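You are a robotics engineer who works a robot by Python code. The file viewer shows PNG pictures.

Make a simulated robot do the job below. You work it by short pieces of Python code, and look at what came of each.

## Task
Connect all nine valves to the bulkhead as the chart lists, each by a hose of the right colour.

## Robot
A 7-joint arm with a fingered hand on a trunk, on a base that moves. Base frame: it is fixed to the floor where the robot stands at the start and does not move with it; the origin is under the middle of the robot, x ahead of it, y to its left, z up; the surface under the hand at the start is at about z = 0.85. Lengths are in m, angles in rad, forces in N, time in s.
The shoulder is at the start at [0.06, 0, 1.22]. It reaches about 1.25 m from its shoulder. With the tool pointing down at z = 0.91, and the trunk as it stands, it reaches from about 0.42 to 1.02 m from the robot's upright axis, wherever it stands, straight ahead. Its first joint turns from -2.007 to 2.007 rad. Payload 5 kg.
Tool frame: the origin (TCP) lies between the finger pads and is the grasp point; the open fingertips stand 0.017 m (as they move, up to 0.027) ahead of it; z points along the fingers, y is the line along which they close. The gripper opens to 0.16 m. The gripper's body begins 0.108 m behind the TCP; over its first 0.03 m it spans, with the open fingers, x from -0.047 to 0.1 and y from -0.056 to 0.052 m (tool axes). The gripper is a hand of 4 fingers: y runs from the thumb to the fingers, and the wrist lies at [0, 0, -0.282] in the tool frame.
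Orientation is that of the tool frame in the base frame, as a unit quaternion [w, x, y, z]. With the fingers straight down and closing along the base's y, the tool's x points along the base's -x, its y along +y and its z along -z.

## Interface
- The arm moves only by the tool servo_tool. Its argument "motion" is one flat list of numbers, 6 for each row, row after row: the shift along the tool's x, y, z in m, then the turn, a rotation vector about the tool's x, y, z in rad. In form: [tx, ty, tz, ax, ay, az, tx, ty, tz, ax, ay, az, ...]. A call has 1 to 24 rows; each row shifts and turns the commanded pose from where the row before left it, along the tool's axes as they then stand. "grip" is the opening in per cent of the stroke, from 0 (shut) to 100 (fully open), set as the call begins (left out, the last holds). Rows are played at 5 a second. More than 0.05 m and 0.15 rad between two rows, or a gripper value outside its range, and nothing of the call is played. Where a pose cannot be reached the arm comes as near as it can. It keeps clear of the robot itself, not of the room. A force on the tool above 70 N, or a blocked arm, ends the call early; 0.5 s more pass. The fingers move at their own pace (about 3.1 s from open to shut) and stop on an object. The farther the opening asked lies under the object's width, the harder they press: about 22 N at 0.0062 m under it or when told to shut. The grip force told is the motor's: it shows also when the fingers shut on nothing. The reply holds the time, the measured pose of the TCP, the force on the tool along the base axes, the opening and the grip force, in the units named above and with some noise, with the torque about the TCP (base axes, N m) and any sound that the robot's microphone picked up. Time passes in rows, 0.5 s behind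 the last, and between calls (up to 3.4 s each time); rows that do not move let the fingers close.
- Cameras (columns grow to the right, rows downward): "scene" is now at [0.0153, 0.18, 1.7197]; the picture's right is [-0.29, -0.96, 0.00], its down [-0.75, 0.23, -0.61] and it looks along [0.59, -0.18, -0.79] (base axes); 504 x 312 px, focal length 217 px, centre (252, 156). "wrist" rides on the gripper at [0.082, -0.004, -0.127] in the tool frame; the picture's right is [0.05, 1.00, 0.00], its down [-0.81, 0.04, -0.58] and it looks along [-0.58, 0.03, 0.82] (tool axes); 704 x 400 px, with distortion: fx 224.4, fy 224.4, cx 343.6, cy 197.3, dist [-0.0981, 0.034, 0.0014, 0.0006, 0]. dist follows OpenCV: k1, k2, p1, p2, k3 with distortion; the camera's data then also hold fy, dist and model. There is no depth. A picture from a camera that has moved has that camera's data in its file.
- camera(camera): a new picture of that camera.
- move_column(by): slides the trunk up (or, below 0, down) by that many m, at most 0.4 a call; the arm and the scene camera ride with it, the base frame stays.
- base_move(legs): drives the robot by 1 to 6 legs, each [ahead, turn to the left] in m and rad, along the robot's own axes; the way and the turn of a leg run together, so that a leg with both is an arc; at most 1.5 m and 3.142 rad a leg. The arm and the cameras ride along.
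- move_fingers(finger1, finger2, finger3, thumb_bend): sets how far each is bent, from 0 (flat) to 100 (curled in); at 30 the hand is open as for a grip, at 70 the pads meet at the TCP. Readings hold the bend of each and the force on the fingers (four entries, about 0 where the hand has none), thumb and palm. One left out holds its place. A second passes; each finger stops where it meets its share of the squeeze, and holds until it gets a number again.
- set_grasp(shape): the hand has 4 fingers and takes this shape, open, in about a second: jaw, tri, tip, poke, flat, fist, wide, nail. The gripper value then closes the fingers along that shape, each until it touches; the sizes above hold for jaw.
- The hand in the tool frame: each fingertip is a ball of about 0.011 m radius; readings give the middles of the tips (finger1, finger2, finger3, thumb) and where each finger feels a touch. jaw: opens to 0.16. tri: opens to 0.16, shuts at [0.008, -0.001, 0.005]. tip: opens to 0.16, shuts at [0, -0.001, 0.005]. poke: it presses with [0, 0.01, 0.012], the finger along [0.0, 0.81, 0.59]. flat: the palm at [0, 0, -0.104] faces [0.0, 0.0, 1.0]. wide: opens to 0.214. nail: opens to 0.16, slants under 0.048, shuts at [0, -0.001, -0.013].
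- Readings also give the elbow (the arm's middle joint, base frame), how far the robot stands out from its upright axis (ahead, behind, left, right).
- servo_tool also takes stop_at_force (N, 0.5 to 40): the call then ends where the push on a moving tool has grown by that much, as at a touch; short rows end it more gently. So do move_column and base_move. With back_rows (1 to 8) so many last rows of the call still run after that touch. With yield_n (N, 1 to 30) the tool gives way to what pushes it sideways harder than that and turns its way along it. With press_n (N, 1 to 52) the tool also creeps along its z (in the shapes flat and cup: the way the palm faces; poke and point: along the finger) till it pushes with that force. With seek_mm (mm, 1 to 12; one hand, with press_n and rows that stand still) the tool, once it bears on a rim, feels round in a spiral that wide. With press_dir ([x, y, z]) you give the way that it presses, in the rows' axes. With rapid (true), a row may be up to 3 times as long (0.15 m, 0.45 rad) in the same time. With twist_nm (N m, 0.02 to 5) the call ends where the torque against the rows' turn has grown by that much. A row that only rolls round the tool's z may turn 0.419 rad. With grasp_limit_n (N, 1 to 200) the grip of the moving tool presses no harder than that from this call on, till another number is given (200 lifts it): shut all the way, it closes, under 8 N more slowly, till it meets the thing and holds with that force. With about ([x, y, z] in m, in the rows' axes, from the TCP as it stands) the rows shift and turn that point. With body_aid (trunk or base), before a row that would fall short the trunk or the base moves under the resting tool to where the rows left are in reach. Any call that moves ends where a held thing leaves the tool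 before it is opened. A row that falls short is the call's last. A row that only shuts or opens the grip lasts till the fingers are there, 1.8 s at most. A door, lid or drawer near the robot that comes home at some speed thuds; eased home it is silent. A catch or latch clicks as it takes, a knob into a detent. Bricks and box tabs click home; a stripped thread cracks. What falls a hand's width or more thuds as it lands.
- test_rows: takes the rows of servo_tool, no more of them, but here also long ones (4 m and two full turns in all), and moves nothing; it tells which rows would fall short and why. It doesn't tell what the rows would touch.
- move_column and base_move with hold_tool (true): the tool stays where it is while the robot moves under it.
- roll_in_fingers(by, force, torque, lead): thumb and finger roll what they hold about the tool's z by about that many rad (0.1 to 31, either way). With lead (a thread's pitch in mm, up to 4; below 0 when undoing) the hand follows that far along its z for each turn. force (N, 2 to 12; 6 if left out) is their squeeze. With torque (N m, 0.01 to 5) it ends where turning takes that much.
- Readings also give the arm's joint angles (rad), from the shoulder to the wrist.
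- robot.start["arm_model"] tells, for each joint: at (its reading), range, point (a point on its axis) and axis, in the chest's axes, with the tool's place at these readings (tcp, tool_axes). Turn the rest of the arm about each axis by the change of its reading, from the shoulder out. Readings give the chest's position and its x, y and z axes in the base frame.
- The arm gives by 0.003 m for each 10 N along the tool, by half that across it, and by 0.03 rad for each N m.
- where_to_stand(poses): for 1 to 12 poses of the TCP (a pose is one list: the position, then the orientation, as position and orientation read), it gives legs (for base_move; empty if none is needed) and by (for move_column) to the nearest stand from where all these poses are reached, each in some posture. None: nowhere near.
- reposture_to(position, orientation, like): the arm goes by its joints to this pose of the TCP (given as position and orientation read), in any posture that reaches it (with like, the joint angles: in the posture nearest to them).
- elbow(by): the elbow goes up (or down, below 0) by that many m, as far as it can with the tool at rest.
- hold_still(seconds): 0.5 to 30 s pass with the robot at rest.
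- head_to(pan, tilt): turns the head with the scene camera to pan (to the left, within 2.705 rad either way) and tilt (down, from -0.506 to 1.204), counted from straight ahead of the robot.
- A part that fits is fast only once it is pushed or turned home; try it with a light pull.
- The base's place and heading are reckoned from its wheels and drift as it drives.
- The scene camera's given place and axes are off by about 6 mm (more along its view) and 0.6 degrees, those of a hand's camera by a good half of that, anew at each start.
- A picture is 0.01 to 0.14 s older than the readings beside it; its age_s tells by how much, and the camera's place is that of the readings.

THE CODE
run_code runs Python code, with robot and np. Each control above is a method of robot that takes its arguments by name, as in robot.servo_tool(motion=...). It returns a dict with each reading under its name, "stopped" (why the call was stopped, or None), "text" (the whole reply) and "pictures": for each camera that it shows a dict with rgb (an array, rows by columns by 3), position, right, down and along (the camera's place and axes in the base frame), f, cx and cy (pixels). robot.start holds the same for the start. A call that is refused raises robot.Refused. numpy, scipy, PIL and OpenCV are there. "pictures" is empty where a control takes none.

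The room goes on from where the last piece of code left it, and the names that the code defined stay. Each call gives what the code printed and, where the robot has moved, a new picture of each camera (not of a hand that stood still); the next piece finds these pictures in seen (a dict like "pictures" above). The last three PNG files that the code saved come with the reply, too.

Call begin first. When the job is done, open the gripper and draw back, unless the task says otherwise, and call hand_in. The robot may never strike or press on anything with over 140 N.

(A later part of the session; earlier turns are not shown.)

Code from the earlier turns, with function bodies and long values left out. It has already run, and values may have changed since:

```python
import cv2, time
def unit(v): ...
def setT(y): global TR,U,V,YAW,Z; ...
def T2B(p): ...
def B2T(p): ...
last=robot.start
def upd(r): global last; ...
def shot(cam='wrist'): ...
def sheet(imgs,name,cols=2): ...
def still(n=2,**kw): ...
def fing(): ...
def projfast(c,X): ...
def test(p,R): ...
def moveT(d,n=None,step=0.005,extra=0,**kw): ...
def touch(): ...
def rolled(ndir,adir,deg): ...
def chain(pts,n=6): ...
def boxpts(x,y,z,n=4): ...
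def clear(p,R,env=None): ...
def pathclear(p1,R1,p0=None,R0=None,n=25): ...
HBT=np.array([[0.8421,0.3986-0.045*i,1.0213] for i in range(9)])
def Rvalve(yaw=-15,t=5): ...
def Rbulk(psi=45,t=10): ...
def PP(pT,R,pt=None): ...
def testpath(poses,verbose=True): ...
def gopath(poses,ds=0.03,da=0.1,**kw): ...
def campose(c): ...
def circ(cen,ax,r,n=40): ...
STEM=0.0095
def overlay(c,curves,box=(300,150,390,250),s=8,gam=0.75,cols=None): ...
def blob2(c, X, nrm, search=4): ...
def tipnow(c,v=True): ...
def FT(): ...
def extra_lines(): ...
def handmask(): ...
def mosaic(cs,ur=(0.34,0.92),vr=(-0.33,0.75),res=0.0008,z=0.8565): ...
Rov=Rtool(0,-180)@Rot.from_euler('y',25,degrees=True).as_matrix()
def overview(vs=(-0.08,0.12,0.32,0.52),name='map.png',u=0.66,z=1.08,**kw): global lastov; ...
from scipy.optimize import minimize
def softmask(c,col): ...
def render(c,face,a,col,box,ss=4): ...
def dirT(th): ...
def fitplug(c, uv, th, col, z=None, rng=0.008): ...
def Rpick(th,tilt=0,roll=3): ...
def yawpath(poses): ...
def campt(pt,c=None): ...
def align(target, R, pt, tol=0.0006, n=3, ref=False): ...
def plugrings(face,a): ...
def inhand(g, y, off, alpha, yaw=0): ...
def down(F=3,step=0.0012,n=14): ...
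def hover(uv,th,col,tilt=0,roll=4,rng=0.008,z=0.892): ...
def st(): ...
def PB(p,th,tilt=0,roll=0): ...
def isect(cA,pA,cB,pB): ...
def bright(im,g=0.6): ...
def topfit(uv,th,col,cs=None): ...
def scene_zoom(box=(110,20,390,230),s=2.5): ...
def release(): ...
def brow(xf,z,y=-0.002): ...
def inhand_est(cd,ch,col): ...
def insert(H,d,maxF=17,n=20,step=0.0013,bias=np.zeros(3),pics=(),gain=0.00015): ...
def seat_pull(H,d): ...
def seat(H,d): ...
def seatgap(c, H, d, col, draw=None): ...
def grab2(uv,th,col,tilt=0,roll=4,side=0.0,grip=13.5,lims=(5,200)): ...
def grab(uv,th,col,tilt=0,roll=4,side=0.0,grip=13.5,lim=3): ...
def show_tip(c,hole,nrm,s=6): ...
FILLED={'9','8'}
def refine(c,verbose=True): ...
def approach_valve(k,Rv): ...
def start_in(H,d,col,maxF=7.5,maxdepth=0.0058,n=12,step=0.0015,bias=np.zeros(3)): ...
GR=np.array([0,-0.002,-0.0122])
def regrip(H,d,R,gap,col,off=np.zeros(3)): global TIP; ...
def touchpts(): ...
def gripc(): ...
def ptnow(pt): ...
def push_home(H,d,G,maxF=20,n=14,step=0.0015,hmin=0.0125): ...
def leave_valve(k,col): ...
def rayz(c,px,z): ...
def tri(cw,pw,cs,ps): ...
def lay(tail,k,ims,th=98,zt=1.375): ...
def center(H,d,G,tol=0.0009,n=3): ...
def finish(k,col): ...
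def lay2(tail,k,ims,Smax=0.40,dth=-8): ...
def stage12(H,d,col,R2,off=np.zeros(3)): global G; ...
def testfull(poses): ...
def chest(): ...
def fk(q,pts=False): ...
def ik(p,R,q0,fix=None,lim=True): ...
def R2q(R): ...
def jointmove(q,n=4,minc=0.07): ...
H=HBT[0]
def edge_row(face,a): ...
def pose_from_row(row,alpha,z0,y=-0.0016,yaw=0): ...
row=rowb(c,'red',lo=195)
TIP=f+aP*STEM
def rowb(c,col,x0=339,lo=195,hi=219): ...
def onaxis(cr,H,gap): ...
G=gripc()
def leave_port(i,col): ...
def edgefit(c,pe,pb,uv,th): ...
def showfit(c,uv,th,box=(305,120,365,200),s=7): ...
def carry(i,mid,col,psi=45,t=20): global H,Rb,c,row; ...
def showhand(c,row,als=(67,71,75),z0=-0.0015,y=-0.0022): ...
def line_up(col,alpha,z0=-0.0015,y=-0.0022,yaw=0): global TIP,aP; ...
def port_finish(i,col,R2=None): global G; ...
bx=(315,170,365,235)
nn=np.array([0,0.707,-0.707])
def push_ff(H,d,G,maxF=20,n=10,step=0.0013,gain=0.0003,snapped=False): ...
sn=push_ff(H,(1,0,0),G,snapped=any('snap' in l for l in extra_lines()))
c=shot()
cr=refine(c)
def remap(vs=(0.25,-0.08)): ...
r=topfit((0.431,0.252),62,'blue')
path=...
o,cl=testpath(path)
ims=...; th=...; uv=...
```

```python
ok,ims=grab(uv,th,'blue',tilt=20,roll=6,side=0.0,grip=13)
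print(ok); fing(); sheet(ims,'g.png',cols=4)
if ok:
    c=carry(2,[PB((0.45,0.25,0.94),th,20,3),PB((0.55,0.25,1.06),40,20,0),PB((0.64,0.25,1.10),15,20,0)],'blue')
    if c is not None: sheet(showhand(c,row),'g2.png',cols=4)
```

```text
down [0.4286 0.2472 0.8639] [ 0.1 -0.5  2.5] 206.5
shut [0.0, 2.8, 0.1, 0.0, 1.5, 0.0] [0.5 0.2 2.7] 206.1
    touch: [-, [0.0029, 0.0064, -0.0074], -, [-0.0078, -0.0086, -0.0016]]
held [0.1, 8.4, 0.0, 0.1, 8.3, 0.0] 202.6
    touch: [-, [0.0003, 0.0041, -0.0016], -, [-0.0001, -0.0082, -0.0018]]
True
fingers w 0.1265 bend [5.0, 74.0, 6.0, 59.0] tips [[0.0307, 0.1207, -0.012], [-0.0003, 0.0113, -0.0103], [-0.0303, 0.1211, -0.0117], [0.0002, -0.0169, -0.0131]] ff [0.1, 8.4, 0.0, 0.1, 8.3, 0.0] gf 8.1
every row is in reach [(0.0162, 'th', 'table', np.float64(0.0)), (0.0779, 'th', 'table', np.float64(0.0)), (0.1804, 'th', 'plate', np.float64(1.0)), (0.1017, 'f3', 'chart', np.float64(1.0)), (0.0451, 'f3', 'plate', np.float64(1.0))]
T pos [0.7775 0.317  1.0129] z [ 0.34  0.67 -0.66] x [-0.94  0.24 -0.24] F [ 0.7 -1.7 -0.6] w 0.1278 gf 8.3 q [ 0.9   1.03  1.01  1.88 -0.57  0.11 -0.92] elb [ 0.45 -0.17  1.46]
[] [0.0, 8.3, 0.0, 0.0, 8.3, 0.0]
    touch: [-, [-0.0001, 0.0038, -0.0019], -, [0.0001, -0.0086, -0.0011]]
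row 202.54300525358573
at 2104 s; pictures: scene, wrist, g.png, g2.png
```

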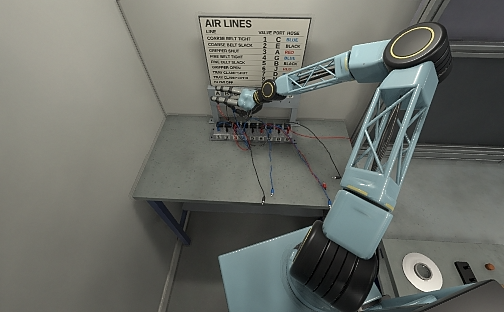

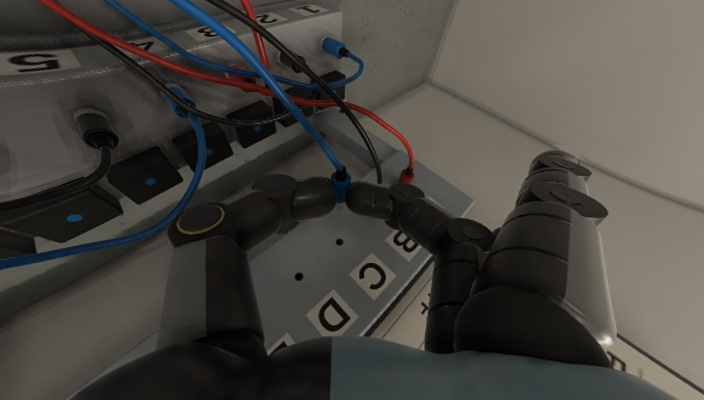

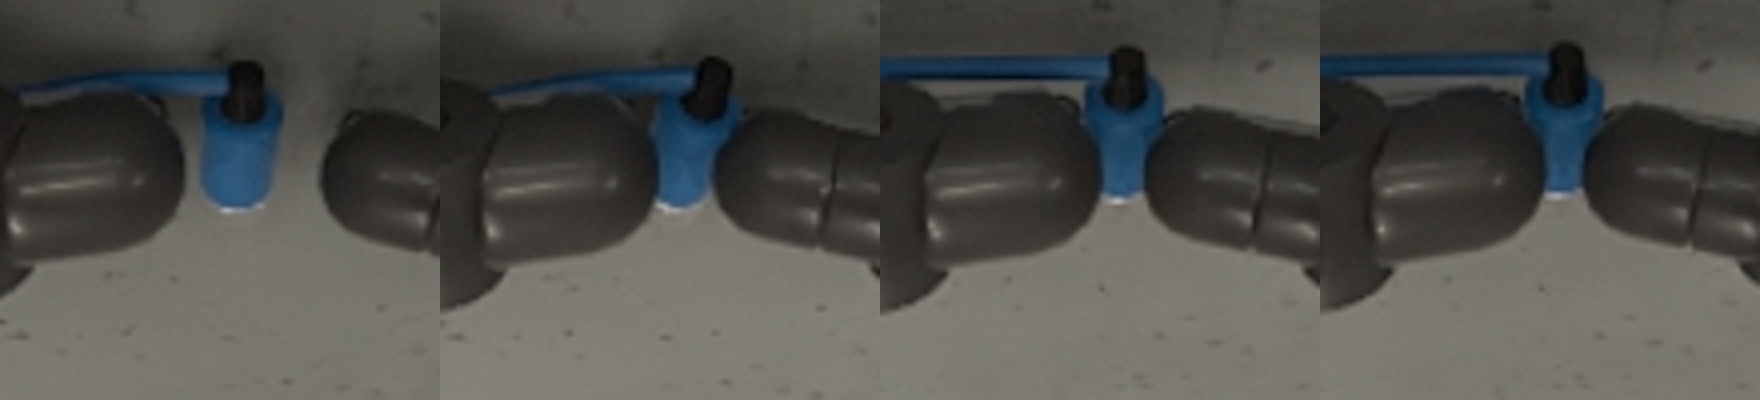

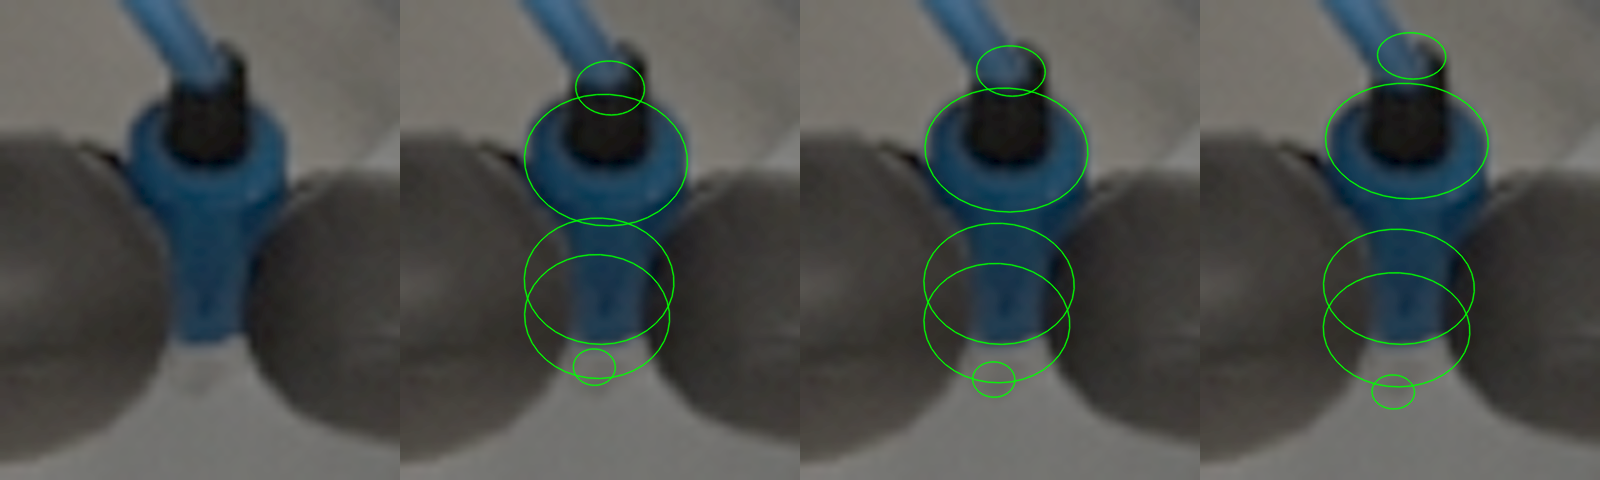

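```python
still(3); print(FT())
c=line_up('blue',69.5); ims=show_tip(c,H,U)
still(3); print(FT())
if np.linalg.norm(FT())<1.5:
    c,depth,slip=start_in(H,(1,0,0),'blue',maxF=4.5,step=0.0013)
    print(depth,slip,last['finger forces'],'gap',seatgap(c,H,(1,0,0),'blue')); ims+=show_tip(c,H,U)[1:]
sheet(ims,'g.png',cols=3)
```

```text
[-0.  -0.6  0.1]
[-0.0223 -0.0022  0.0068]
[(0.0031, 'f3', 'chart'), (0.0067, 'palm', 'plate'), (0.0093, 'th', 'plate')]
[-0.2  0.2 -0.5]
[0.0011 0.0007 0.0001] [ 0.1 -0.7 -0.6] row 202.5
refine D res 0.07 d [-0.0001 -0.0012 -0.0007] [-0.0004  0.0015 -0.0016]
[-0.0051 -0.0007 -0.0001]
[-0.2 -0.1 -0.1]
0 [-4.2 -0.1 -0. ] [ 0.4 -0.2 -0.2] -0.0 []
1 [-2.7  0.1 -0.5] [-0.3  0.3 -0.3] -0.0 []
2 [-1.1 -0.  -0.4] [ 0.1  0.2 -0.1] -0.0 []
3 [ 0.3 -0.1 -0.5] [-0.1  0.4 -0.5] 0.0 []
4 [1.9 0.9 0.2] [-0.1 -0.  -0.5] 0.0 []
5 [ 3.7 -0.2  0.3] [-0.5  0.3 -0.3] 0.1 []
6 [3.6 0.4 0.2] [-2.1 -0.1  0.1] -1.0 []
7 [ 4.9 -0.6 -0.4] [-3.6 -0.3 -0. ] -1.0 []
8 [5.1 0.8 0.4] [-3.8 -1.1 -0.5] -1.1 []
9 [6.  0.2 0.5] [-3.1 -0.9 -0.2] -2.3 []
0.005963506873851054 -2.305267595380542 [0.0, 8.7, 0.0, 0.1, 9.5, 0.1] gap 0.00559061112006843
at 2116 s; pictures: scene, wrist, g.png
```

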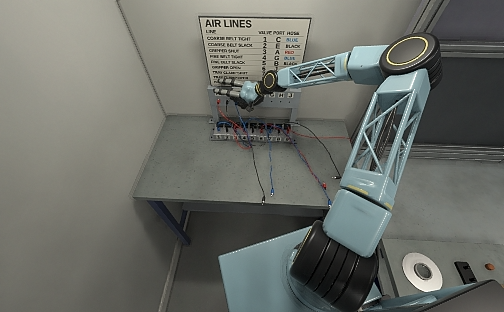

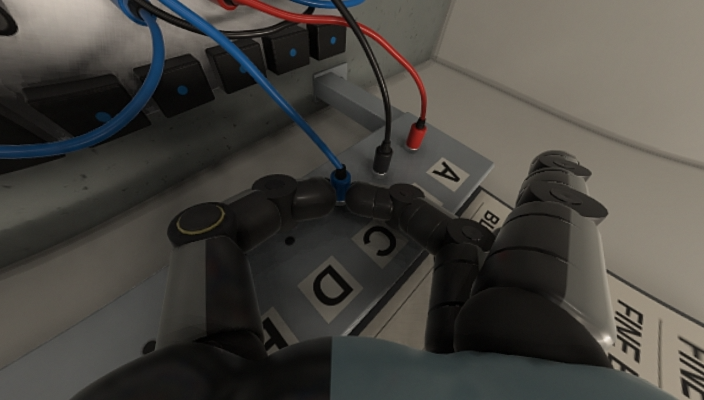

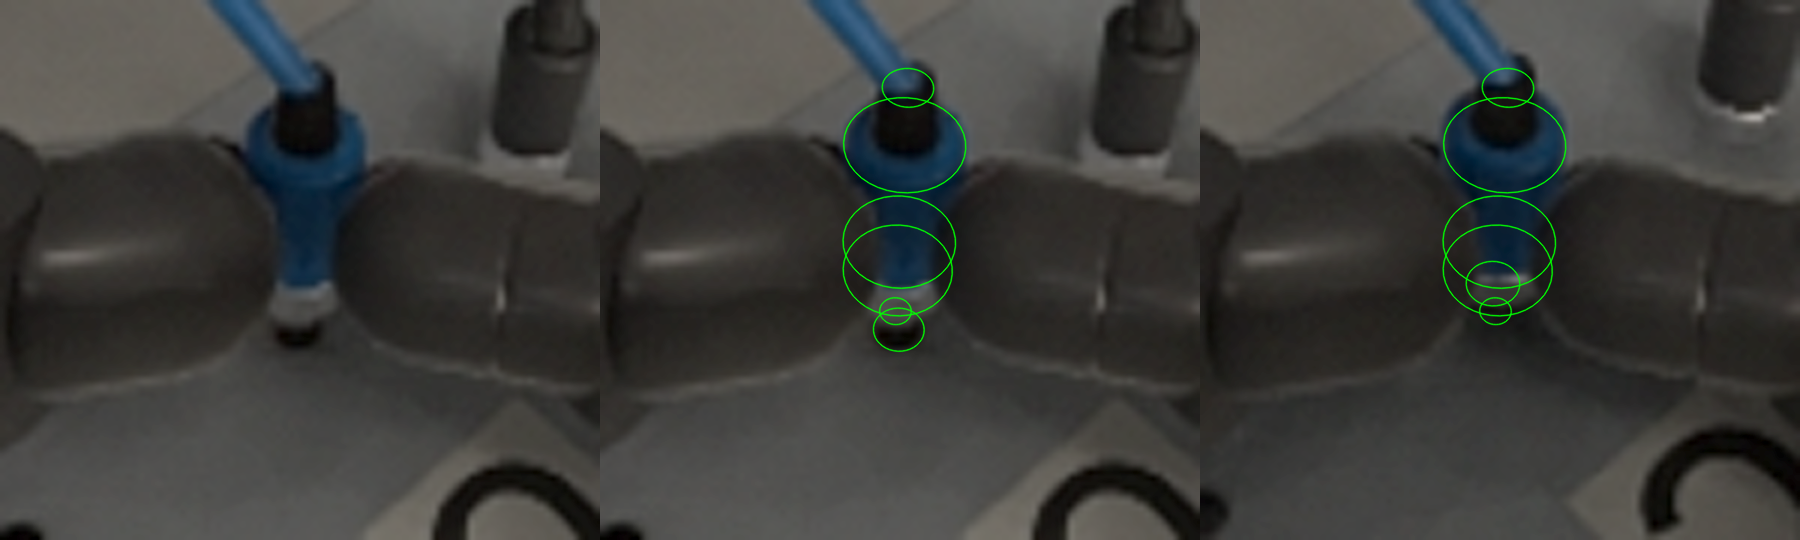

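```python
def push_port(H,G,maxF=18,n=14,step=0.0014,bias=nn*0.0012):
    d=np.array([1.,0,0]); snapped=False; t=ptnow(G)-H
    for i in range(n):
        F=FT(); Fl=F-d*(F@d); e=bias-(t-d*(t@d)); f=-(F@d)
        lat=np.clip(e*0.35,-0.0006,0.0006)+np.clip(Fl*0.00018*(np.linalg.norm(Fl)>1.0),-0.0007,0.0007)
        moveT(d*(step if f<14 else 0.0003)+lat+(nn*0.0008 if f>=14 else 0),n=1,extra=2)
        ex=extra_lines(); t=ptnow(G)-H
        print(i,(t*1000).round(1),FT(),[last['finger forces'][k] for k in (0,1,2,4,5)],ex)
        if any('snap' in l for l in ex): snapped=True
        f=-(FT()@d)
        if (snapped and f>12.5) or f>maxF or -(t@d)<0.0125 or last.get('stopped'): break
    return snapped
def port_finish(i,col,R2=None):
    global G
    H=HBT[i]; d=(1,0,0)
    still(6,grip=14); print('open',FT(),extra_lines()); c=shot(); g=seatgap(c,H,d,col); print('gap',g)
    ims=[overlay(c,[],(290,145,390,245),4)]
    if not 0.001<g<0.009: return False,ims
    ims+=[cv2.resize(x,None,fx=0.8,fy=0.8) for x in regrip(H,d,R2 if R2 is not None else Rbulk(45,25),min(max(g,0.0055),0.0065),col,off=np.array([0,0.0,-0.0013]))]
    G=gripc(); print('G',G,'over axis',((ptnow(G)-H)*1000).round(1))
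    if last['finger forces'][1]<12: return False,ims
    center(H+nn*0.0012,d,G)
    sn=push_port(H,G); print('snap',sn); touch()
    ims+=[overlay(shot(),[],(290,145,390,245),4)]
    if sn:
        ims+=[cv2.resize(x,None,fx=0.8,fy=0.8) for x in leave_port(i,col)[:2]]; FILLED.add('ABCDEFGHJ'[i])
    return sn,ims
sn,ims=port_finish(2,'blue'); sheet(ims,'g.png',cols=3)
if sn: remap()
```

```text
open [-0.4  0.1 -0.2] []
gap 0.010777334336136498
at 2118 s; pictures: scene, wrist, g.png
```

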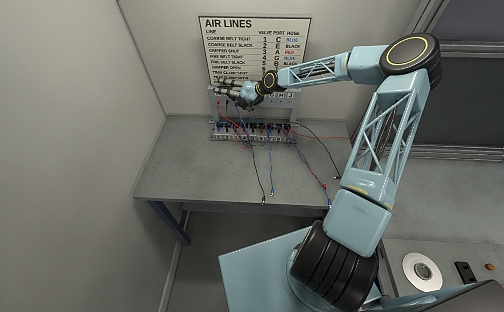

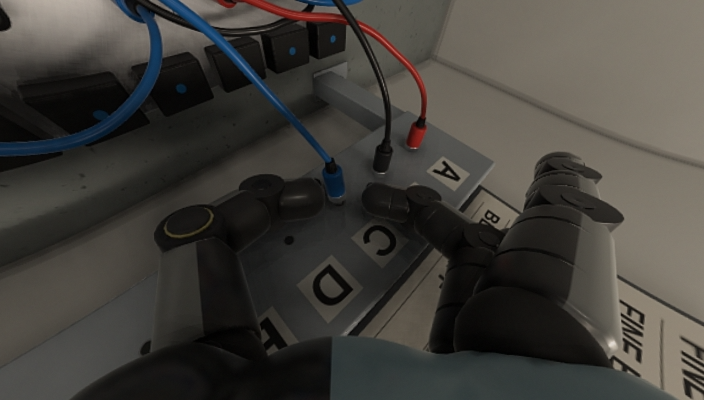

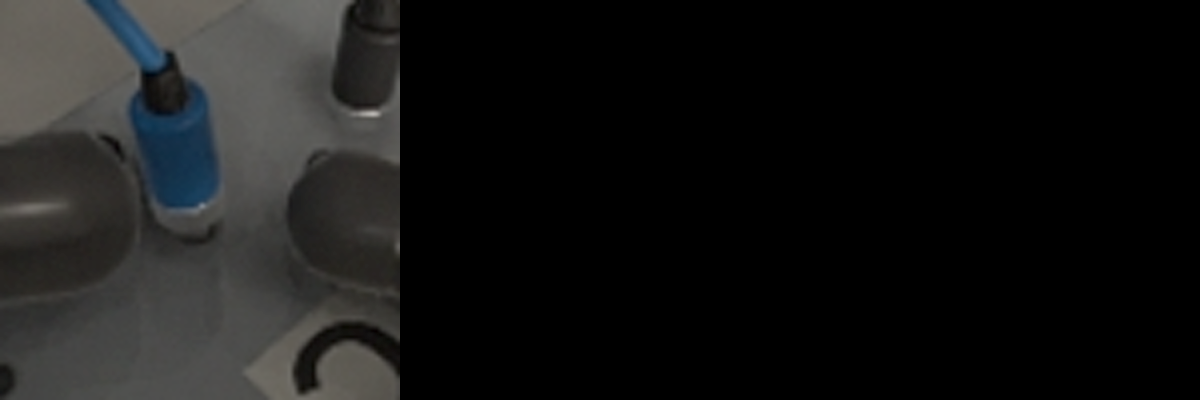

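```python
def fitlean(c,H,col,g0=0.0065,pivot=0.002):
    cr=refine(c,False); M=softmask(cr,col); box=(305,140,375,230); Mb=M[box[1]:box[3],box[0]:box[2]]
    def geo(x):
        a=unit(np.array([1,np.tan(np.radians(x[1]*3)),np.tan(np.radians(x[2]*3))])); return T2B(H+[pivot,0,0]-a*(g0+x[0]*0.001+pivot)),T2B(a)
    def cost(x): return float((render(cr,*geo(x),col,box)*(1-2*Mb)).sum())+0.7*x[0]**2
    x0=min(([i,j,k] for i in (-2,0,2) for j in (-4,-2,0,2,4) for k in (-2,0,2,4,6)),key=cost)
    s=minimize(cost,x0,method='Nelder-Mead',options=dict(initial_simplex=np.array(x0)+np.r_[np.zeros((1,3)),np.eye(3)],xatol=.03,fatol=.01))
    f,a=geo(s.x); print('lean fit gap',round(g0+s.x[0]*0.001,4),'tilts',(s.x[1:]*3).round(1),'q',round(-s.fun/render(cr,f,a,col,box).sum(),2))
    return B2T(f),B2T(a),overlay(c,[projfast(cr,r) for r in plugrings(f,a)],(305,150,375,220),8,gam=0.6)
c=shot(); f_,a_,im=fitlean(c,H,'blue'); print('grip point',((f_-a_*0.018-H)*1000).round(1))
sheet([overlay(c,[],(305,150,375,220),8,gam=0.6),im],'g.png')
```

```text
lean fit gap 0.0069 tilts [2.2 9.5] q 0.7
grip point [-24.5  -1.   -4.4]
at 2118 s; pictures: g.png
```

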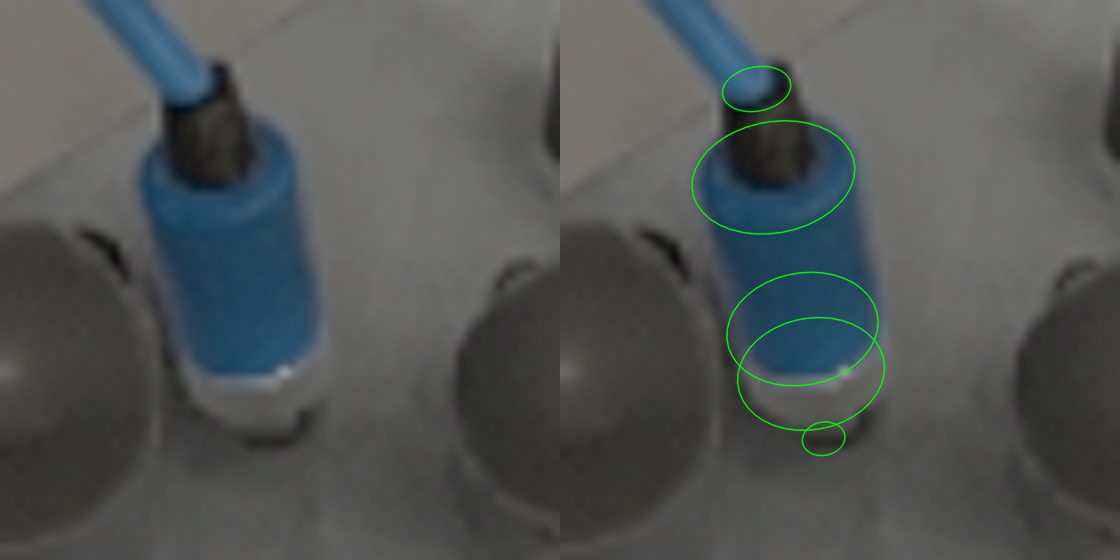

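```python
def port_regrip(i,col,gp,R2=None):
    global G
    H=HBT[i]; d=(1,0,0)
    ims=[cv2.resize(x,None,fx=0.8,fy=0.8) for x in regrip(H,d,R2 if R2 is not None else Rbulk(45,25),-gp[0]-0.018,col,off=np.array([0,gp[1],gp[2]]))]
    G=gripc(); print('G',G,'over axis',((ptnow(G)-H)*1000).round(1))
    if last['finger forces'][1]<12: return False,ims
    center(H+nn*0.0012,d,G,n=4)
    sn=push_port(H,G); print('snap',sn); touch()
    ims+=[overlay(shot(),[],(290,145,390,245),4)]
    if sn:
        ims+=[cv2.resize(x,None,fx=0.8,fy=0.8) for x in leave_port(i,col)[:2]]; FILLED.add('ABCDEFGHJ'[i])
    return sn,ims
sn,ims=port_regrip(2,'blue',np.array([-0.0248,-0.001,-0.0044])); sheet(ims,'g.png',cols=3)
if sn: remap()
```

```text
at [ 0.0005 -0.0004 -0.0034] [ 0.1 -1.   0.3] []
[0.0, 19.3, 0.1, 0.0, 17.4, 0.0] [-0.7  2.1  2.3]
    touch: [-, [-0.006, 0.0055, -0.0024], -, [-0.0004, -0.0074, -0.0048]]
TIP [-0.026   0.0007 -0.0005]
G [-0.0032 -0.001  -0.0036] over axis [-19.2   3.9  -6. ]
center [-19.2   3.   -5.2] [-2.8  3.2  0.5]
center [-18.5   2.3  -2.4] [-3.2  4.7  0.7]
0 [-17.5   0.6  -0.9] [-4.8  3.8  1.1] [0.0, 19.1, 0.0, 15.8, 0.0] []
1 [-17.1   0.5  -0.7] [-6.1  3.4  0.3] [0.1, 19.3, 0.1, 16.1, 0.0] []
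2 [-16.4   0.8  -0.8] [-8.4  2.   0.9] [0.0, 19.1, 0.0, 17.2, 0.1] []
3 [-14.7   1.1  -0.8] [-8.1  1.5  0.4] [0.0, 18.9, 0.1, 17.9, 0.0] []
4 [-13.7   1.3  -0.5] [-9.1  0.   0.1] [0.0, 19.2, 0.0, 19.4, 0.0] []
5 [-13.7   1.3  -0.5] [-12.2  -0.3   0.4] [0.0, 19.5, 0.0, 19.6, 0.0] []
6 [-13.5   1.1  -0. ] [-13.2   0.   -0. ] [0.1, 20.1, 0.0, 24.3, 0.0] []
7 [-13.2   1.9   0.5] [-17.4  -0.3   2. ] [0.1, 22.0, 0.0, 25.9, 0.0] []
8 [-13.3   1.1  -0.2] [-17.3  -0.1   1.8] [0.0, 21.9, 0.1, 26.0, 0.0] []
9 [-12.3   1.1  -0.7] [-17.4  -0.6   4.4] [0.1, 23.5, 0.0, 25.8, 0.1] []
snap False
    touch: [-, [-0.0027, 0.005, -0.002], -, [-0.0024, -0.0066, -0.0028]]
at 2132 s; pictures: scene, wrist, g.png
```

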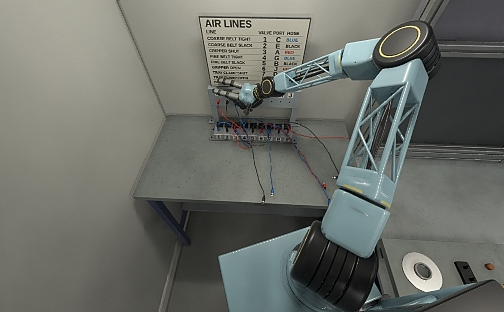

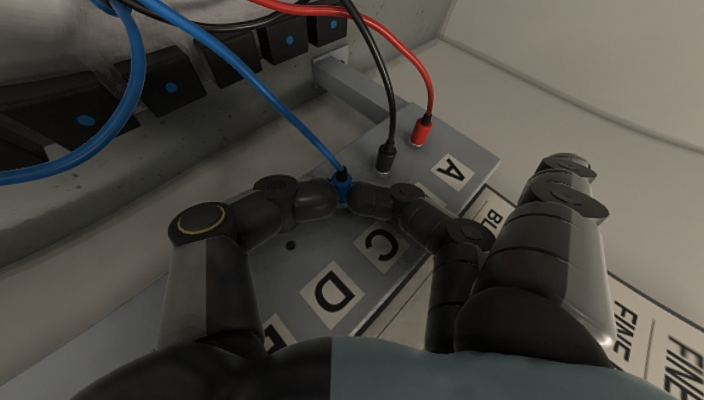

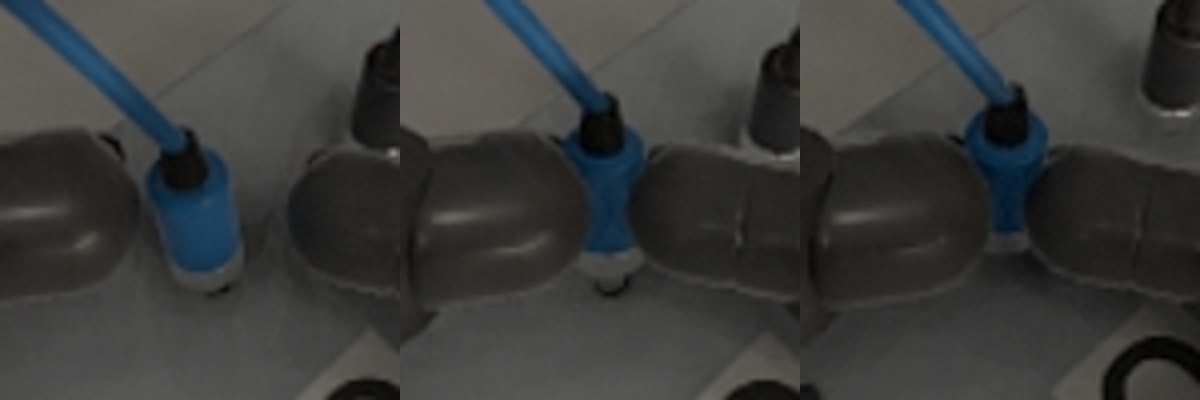

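```python
moveT((-0.003,0,0),n=2,extra=2); print(FT())
still(6,grip=14); print('open',FT(),extra_lines())
moveT((-0.005,0,0),n=2,extra=2); print(FT())
c=shot(); f_,a_,im=fitlean(c,H,'blue',g0=0.005); gp=f_-a_*0.018-H; print('grip point',(gp*1000).round(1)); st()
sheet([overlay(c,[],(305,150,375,220),8,gam=0.6),im],'g.png')
```

```text
[-10.2   0.9   4.9]
open [-2.3  0.3  1.2] []
[ 0.3 -0.2 -0.2]
lean fit gap 0.0046 tilts [-0.1  3.1] q 0.69
grip point [-22.6   0.   -1.3]
T pos [0.8279 0.3155 1.0158] z [ 0.43  0.64 -0.63] x [-0.9  0.3 -0.3] F [-0.3  0.2 -0.5] w 0.0229 gf 0.0 q [ 0.84  1.02  0.94  1.81 -0.57  0.04 -0.9 ] elb [ 0.46 -0.15  1.46]
at 2136 s; pictures: scene, wrist, g.png
```

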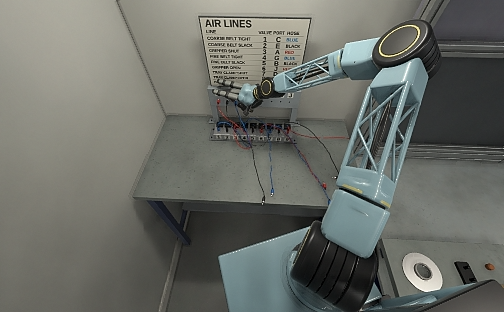

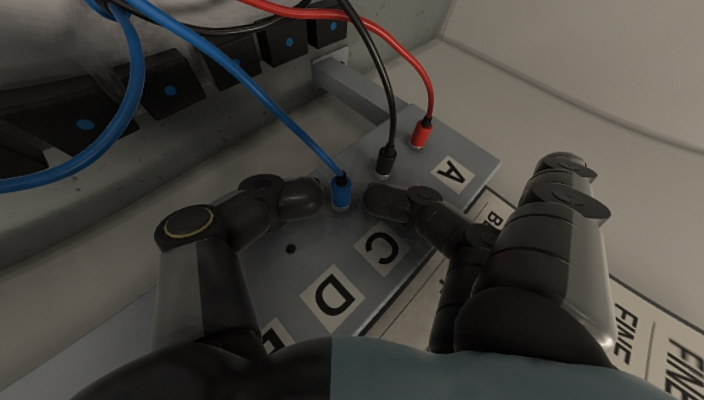

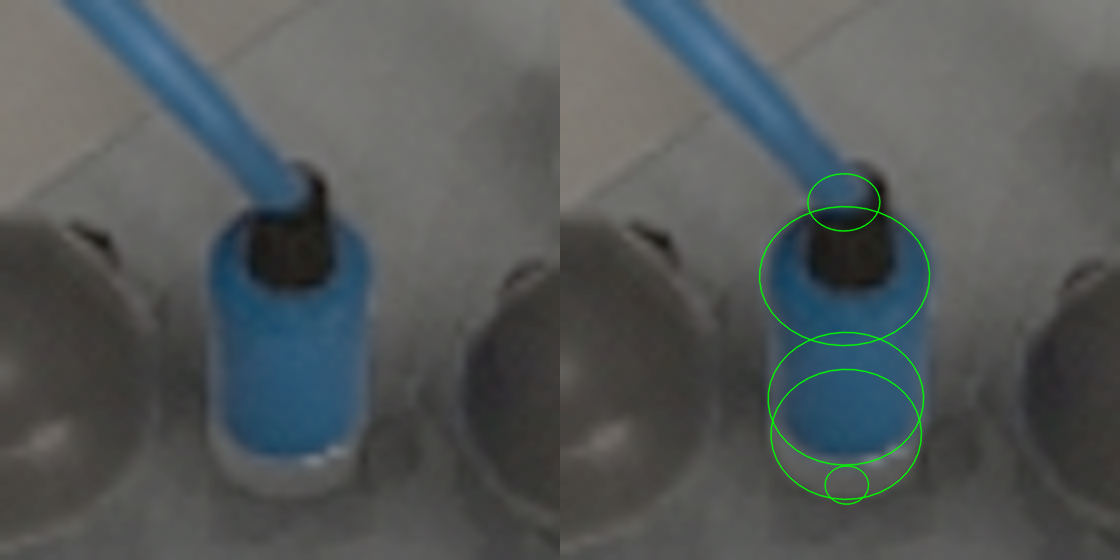

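```python
def regrip(H,d,R,gap,col,off=np.zeros(3)):
    global TIP
    d=np.array(d,float); tgt=H-d*(gap+0.018)+off
    c,e=align(tgt,R,GR,tol=0.0011,n=5); print('at',e,FT(),extra_lines()); ims=[overlay(c,[],(290,145,390,245),5)]
    still(7,grip=0,grasp_limit_n=200); upd(robot.move_fingers(finger1=0,finger3=0)); print(last['finger forces'],FT()); touch()
    c=shot(); ims+=[overlay(c,[],(290,145,390,245),5)]
    p,Rc=campose(refine(c,False)); TIP=(T2B(H+d*(STEM-gap))-p)@Rc; print('TIP',TIP)
    return ims
def port_regrip(i,col,gp,R2=None):
    global G
    H=HBT[i]; d=(1,0,0); gp=np.array(gp)+nn*0.0006
    ims=[cv2.resize(x,None,fx=0.8,fy=0.8) for x in regrip(H,d,R2 if R2 is not None else Rbulk(45,25),-gp[0]-0.018,col,off=np.array([0,gp[1],gp[2]]))]
    G=gripc(); print('G',G,'over axis',((ptnow(G)-H)*1000).round(1))
    if last['finger forces'][1]<12 or G[2]>-0.008:
        print('shallow grip'); return False,ims
    center(H+nn*0.0012,d,G,n=4)
    sn=push_port(H,G); print('snap',sn); touch()
    ims+=[overlay(shot(),[],(290,145,390,245),4)]
    if sn:
        ims+=[cv2.resize(x,None,fx=0.8,fy=0.8) for x in leave_port(i,col)[:2]]; FILLED.add('ABCDEFGHJ'[i])
    return sn,ims
sn,ims=port_regrip(2,'blue',np.array([-0.0232,0.0,-0.0012])); sheet(ims,'g.png',cols=3)
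if sn: remap()
```

```text
at [ 0.0005  0.0012 -0.0004] [ 0.8 -0.5  0.3] []
[0.0, 17.9, 0.1, 0.1, 17.0, 0.0] [3.1 0.3 1.2]
    touch: [-, [0.0007, 0.0047, -0.0117], -, [0.0007, -0.0081, -0.012]]
TIP [-0.026  -0.0004 -0.0011]
G [ 0.0007 -0.0017 -0.0118] over axis [-24.5   0.3  -2. ]
center [-24.5  -0.5  -1.2] [ 1.2  0.5 -0.4]
0 [-24.7   0.5  -0.7] [-2.1 -0.6 -1. ] [0.0, 17.3, 0.1, 18.2, 0.0] []
1 [-24.5   0.5  -0.9] [-5.4 -0.9 -0.2] [0.1, 17.9, 0.0, 18.4, 0.1] []
2 [-23.1   1.4  -1.6] [-7.5 -1.2  0. ] [0.1, 18.2, 0.0, 19.1, 0.0] []
3 [-22.3   0.9  -1.6] [-9.  -0.4  0.1] [0.0, 18.7, 0.1, 18.7, 0.1] []
4 [-21.2   0.9  -0.8] [-9.1 -0.8 -0.7] [0.0, 18.1, 0.0, 19.3, 0.0] ['heard: snap']
5 [-19.6   1.7  -0.4] [-9.6 -0.2  0.3] [0.0, 18.7, 0.1, 18.7, 0.0] []
6 [-19.4   0.1  -1.1] [-11.7  -0.    0.3] [0.0, 19.6, 0.1, 18.8, 0.0] []
7 [-19.    0.4  -1. ] [-14.6  -0.9   0.2] [0.0, 20.3, 0.0, 20.6, 0.1] []
snap True
    touch: [-, [-0.0008, 0.0042, -0.0123], -, [0.001, -0.0087, -0.012]]
open [-3.7 -0.4  0.6] []
gap 0.0016082124359124055 [-0.2 -0.9 -0.7] []
[ 0.3  0.5 -0.8] []
every row is in reach [(0.0649, 'f3', 'chart', np.float64(0.0)), (0.1265, 'f3', 'chart', np.float64(0.08)), (0.1597, 'f1', 'chart', np.float64(0.29))]
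T pos [ 0.6218 -0.0815  1.1495] z [ 0.42  0.   -0.91] x [0.91 0.   0.42] F [ 0.1 -0.3  0.1] w 0.1599 gf 0.1 q [0.82 0.14 0.25 2.25 0.19 0.34 1.18] elb [ 0.16 -0.02  1.71]
at 2167 s; pictures: scene, wrist, g.png, map.png
```

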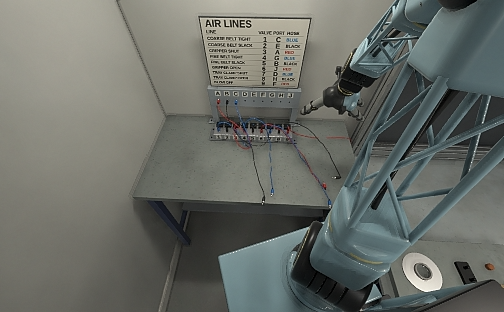

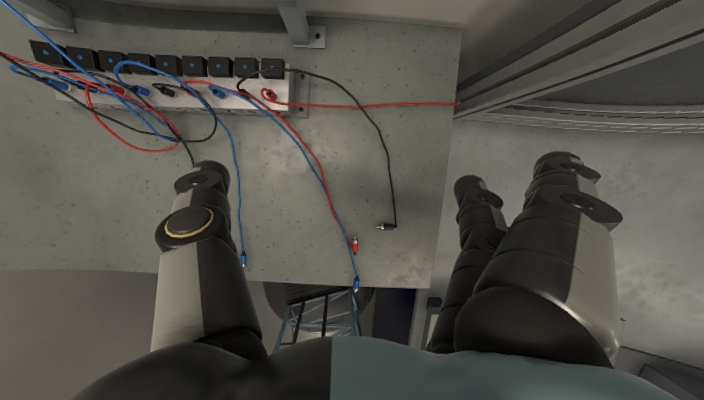

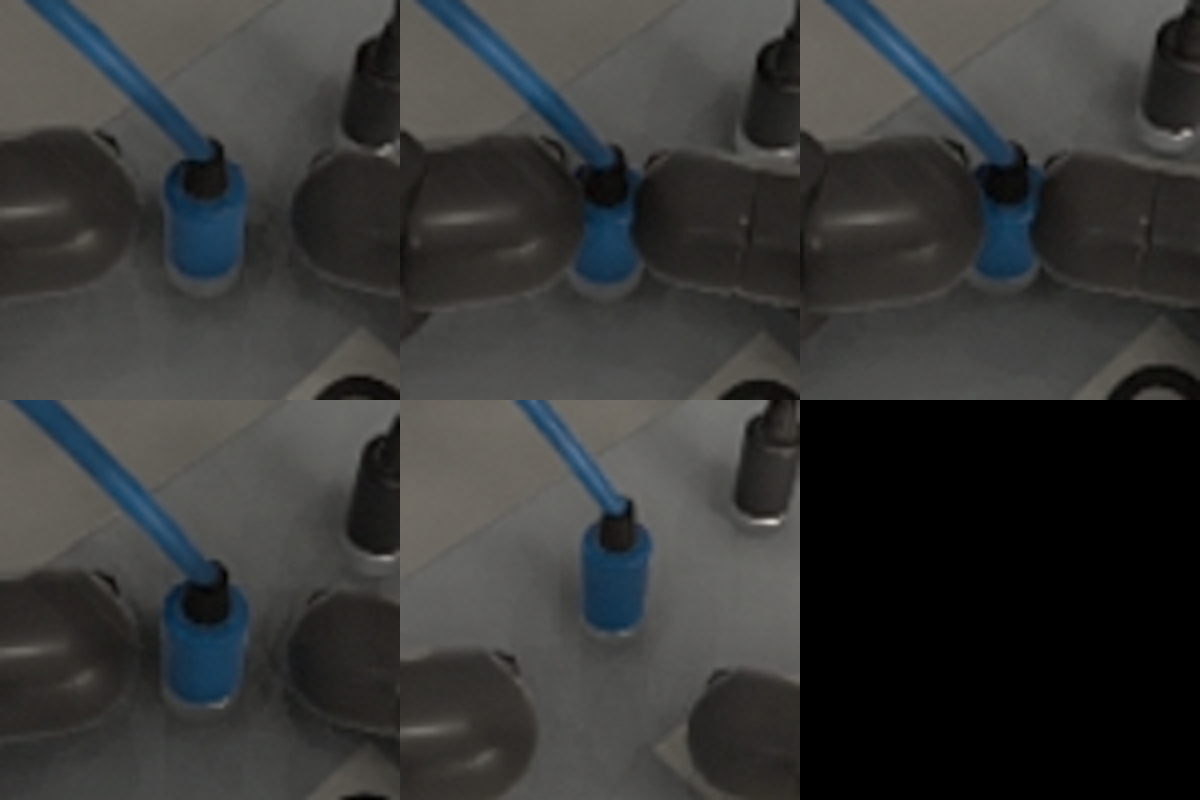

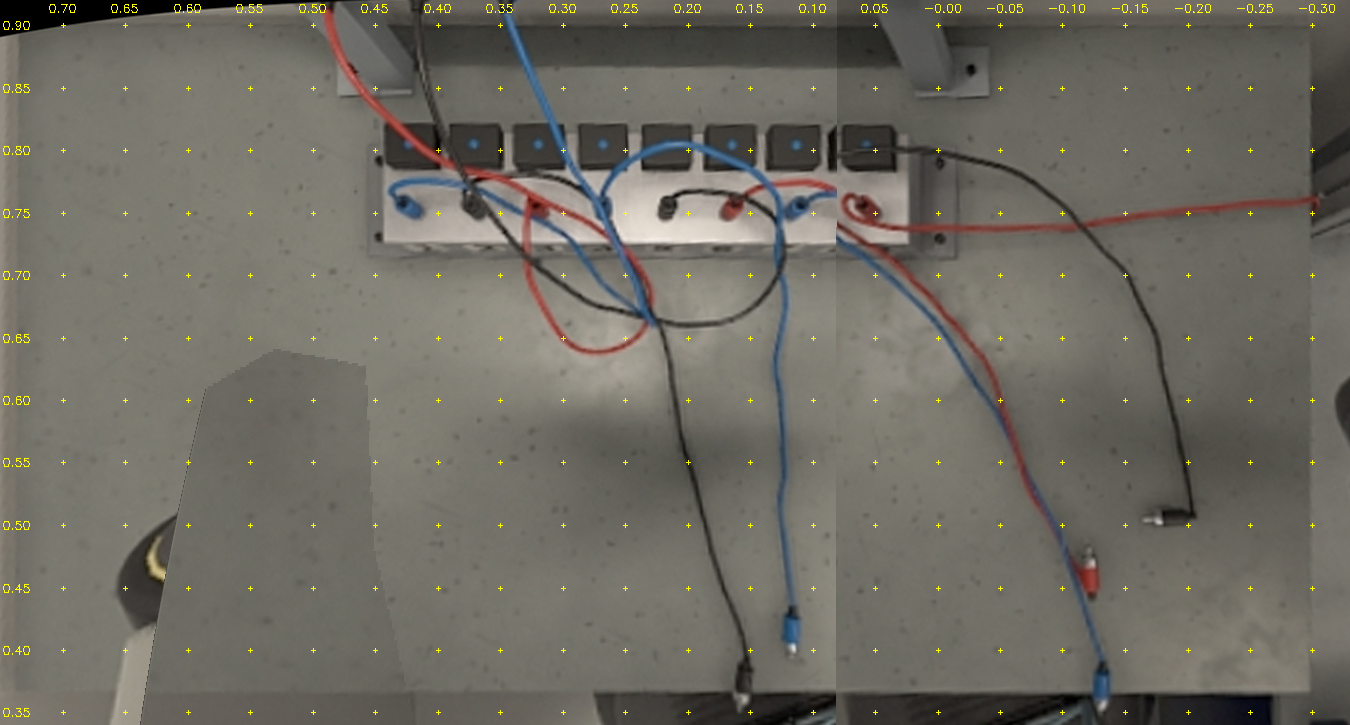

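```python
r=topfit((0.376,-0.132),180,'blue'); uv,th=r[0],r[1]
path=[PB((0.47,-0.12,1.05),th,15,3),PB((uv[0],uv[1],0.94),th,20,6)]
o,cl=testpath(path)
if o:
    gopath(path,ds=0.03,da=0.12,grip=15)
    uv,th,q_,ims0=hover(uv,th,'blue',20,6); st(); sheet(ims0,'g0.png')
```

```text
topfit [ 0.3765 -0.1304] 183.6 0.6
every row is in reach [(0.1659, 'f1', 'fence', np.float64(0.0)), (0.0768, 'th', 'table', np.float64(1.0))]
gopath err [-0.0022 -0.0006 -0.0033] 0.008346542179557114
fit [ 0.3766 -0.1293] 181.0 0.77
T pos [ 0.3724 -0.1326  0.8798] z [-0.34 -0.12 -0.93] x [ 0.94  0.02 -0.34] F [-1.5  0.1  0.7] w 0.0244 gf 0.1 q [ 0.59  0.64 -0.06  2.39 -0.41  0.45  1.65] elb [ 0.38 -0.06  1.59]
at 2170 s; pictures: scene, wrist, g0.png
```

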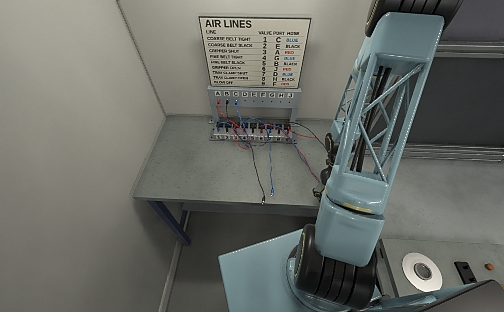

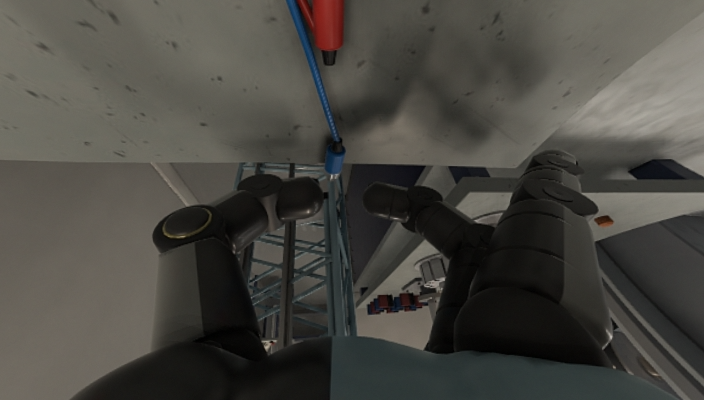

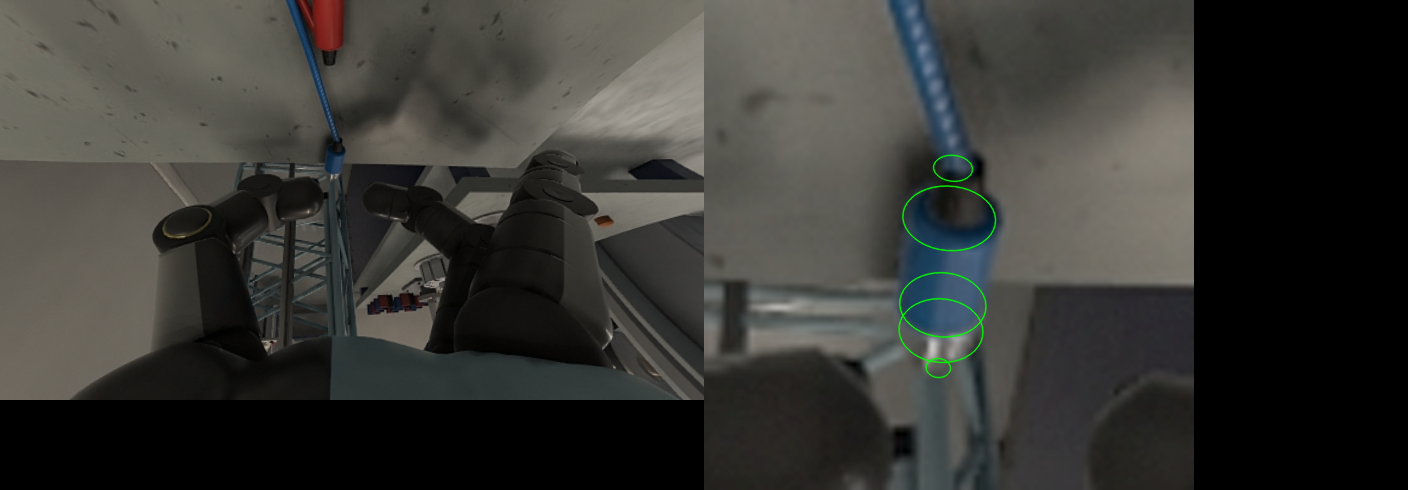

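```python
uv,th=np.array([0.3768,-0.1298]),177.5
ok,ims=grab(uv,th,'blue',tilt=20,roll=6,side=0.0,grip=13)
print(ok); fing(); sheet(ims,'g.png',cols=4)
if ok:
    path=[PB((0.40,-0.115,0.93),185,20,3),PB((0.47,-0.04,1.03),215,20,0)]
    if testpath(path)[0]:
        gopath(path,ds=0.012,da=0.06); still(3); print(FT())
        sheet([scene_zoom((230,100,370,220),5)],'g2.png',cols=1)
```

```text
down [ 0.3767 -0.1286  0.8646] [0.9 0.5 2.5] 205.3
shut [1.3, 2.3, 0.1, 0.0, 2.3, 0.1] [ 0.1 -0.1  1.7] 205.4
    touch: [[0.0329, 0.1115, 0.003], [0.0023, 0.0033, -0.0076], -, [0.0001, -0.0071, -0.0072]]
held [0.0, 8.5, 0.1, 0.1, 8.4, 0.0] 202.9
    touch: [-, [-0.0009, 0.0032, -0.0012], -, [-0.0007, -0.0075, -0.0014]]
True
fingers w 0.1251 bend [6.0, 74.0, 5.0, 60.0] tips [[0.0304, 0.1206, -0.013], [0.0009, 0.0105, -0.0107], [-0.0306, 0.1212, -0.0119], [-0.0004, -0.0159, -0.0133]] ff [0.0, 8.5, 0.1, 0.1, 8.4, 0.0] gf 8.2
every row is in reach [(0.0161, 'th', 'table', np.float64(0.0)), (0.0679, 'th', 'table', np.float64(0.0))]
[ 0.  -0.2 -0.4]
at 2190 s; pictures: scene, wrist, g.png, g2.png
```

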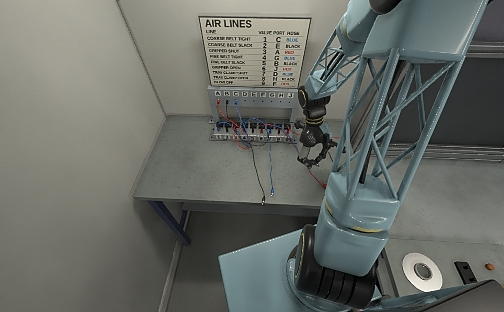

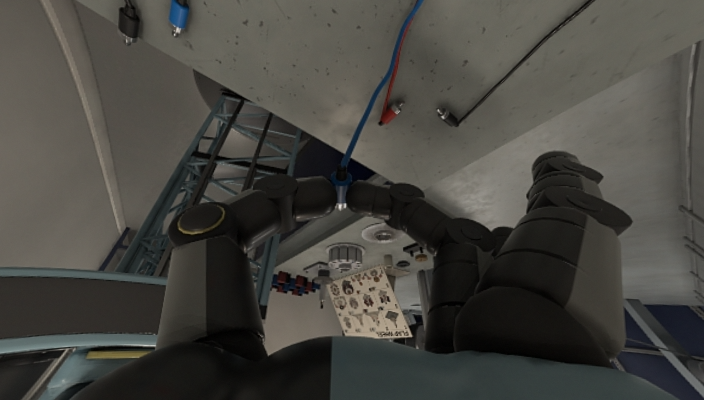

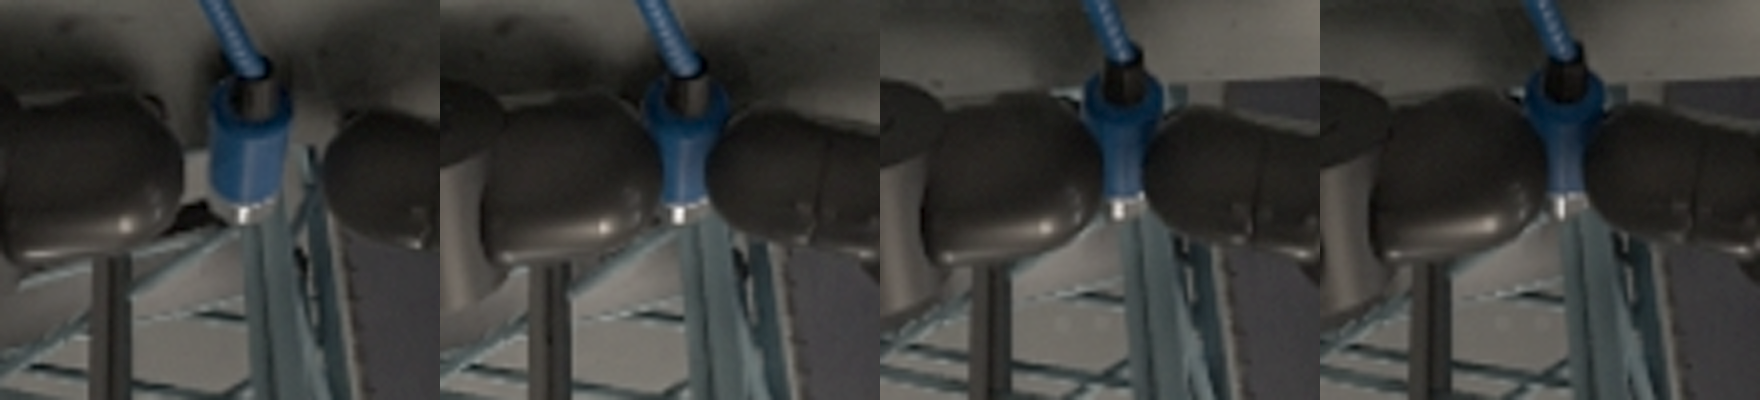

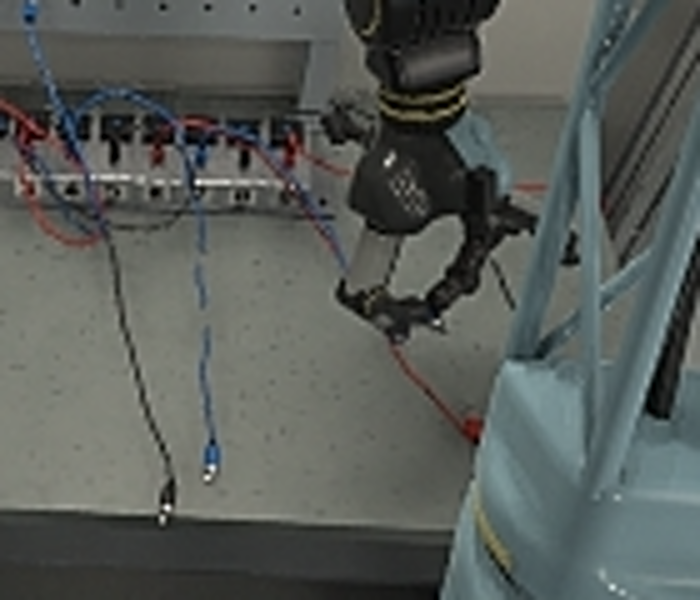

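```python
c=carry(3,[PB((0.52,0.0,1.08),240,20,0),PB((0.58,0.08,1.13),285,20,0),PB((0.63,0.15,1.14),330,20,0)],'blue')
if c is not None: sheet(showhand(c,row),'g2.png',cols=4); still(3); print(FT())
```

```text
every row is in reach [(0.1614, 'f1', 'table', np.float64(0.0)), (0.1343, 'f3', 'plate', np.float64(1.0)), (0.1252, 'f3', 'plate', np.float64(0.5)), (0.1017, 'f3', 'chart', np.float64(1.0)), (0.0451, 'f3', 'plate', np.float64(1.0))]
T pos [0.7768 0.2709 1.0159] z [ 0.35  0.67 -0.66] x [-0.94  0.25 -0.25] F [-0.3 -0.5 -0.5] w 0.1278 gf 8.3 q [ 1.02  1.06  1.07  1.91 -0.69  0.15 -0.88] elb [ 0.43 -0.23  1.45]
[] [0.0, 8.4, 0.1, 0.0, 8.5, 0.1]
    touch: [-, [-0.0012, 0.0038, -0.0008], -, [-0.0009, -0.008, -0.0006]]
row 202.5187483664976
[-0.3  0.  -0.4]
at 2203 s; pictures: scene, wrist, g2.png
```

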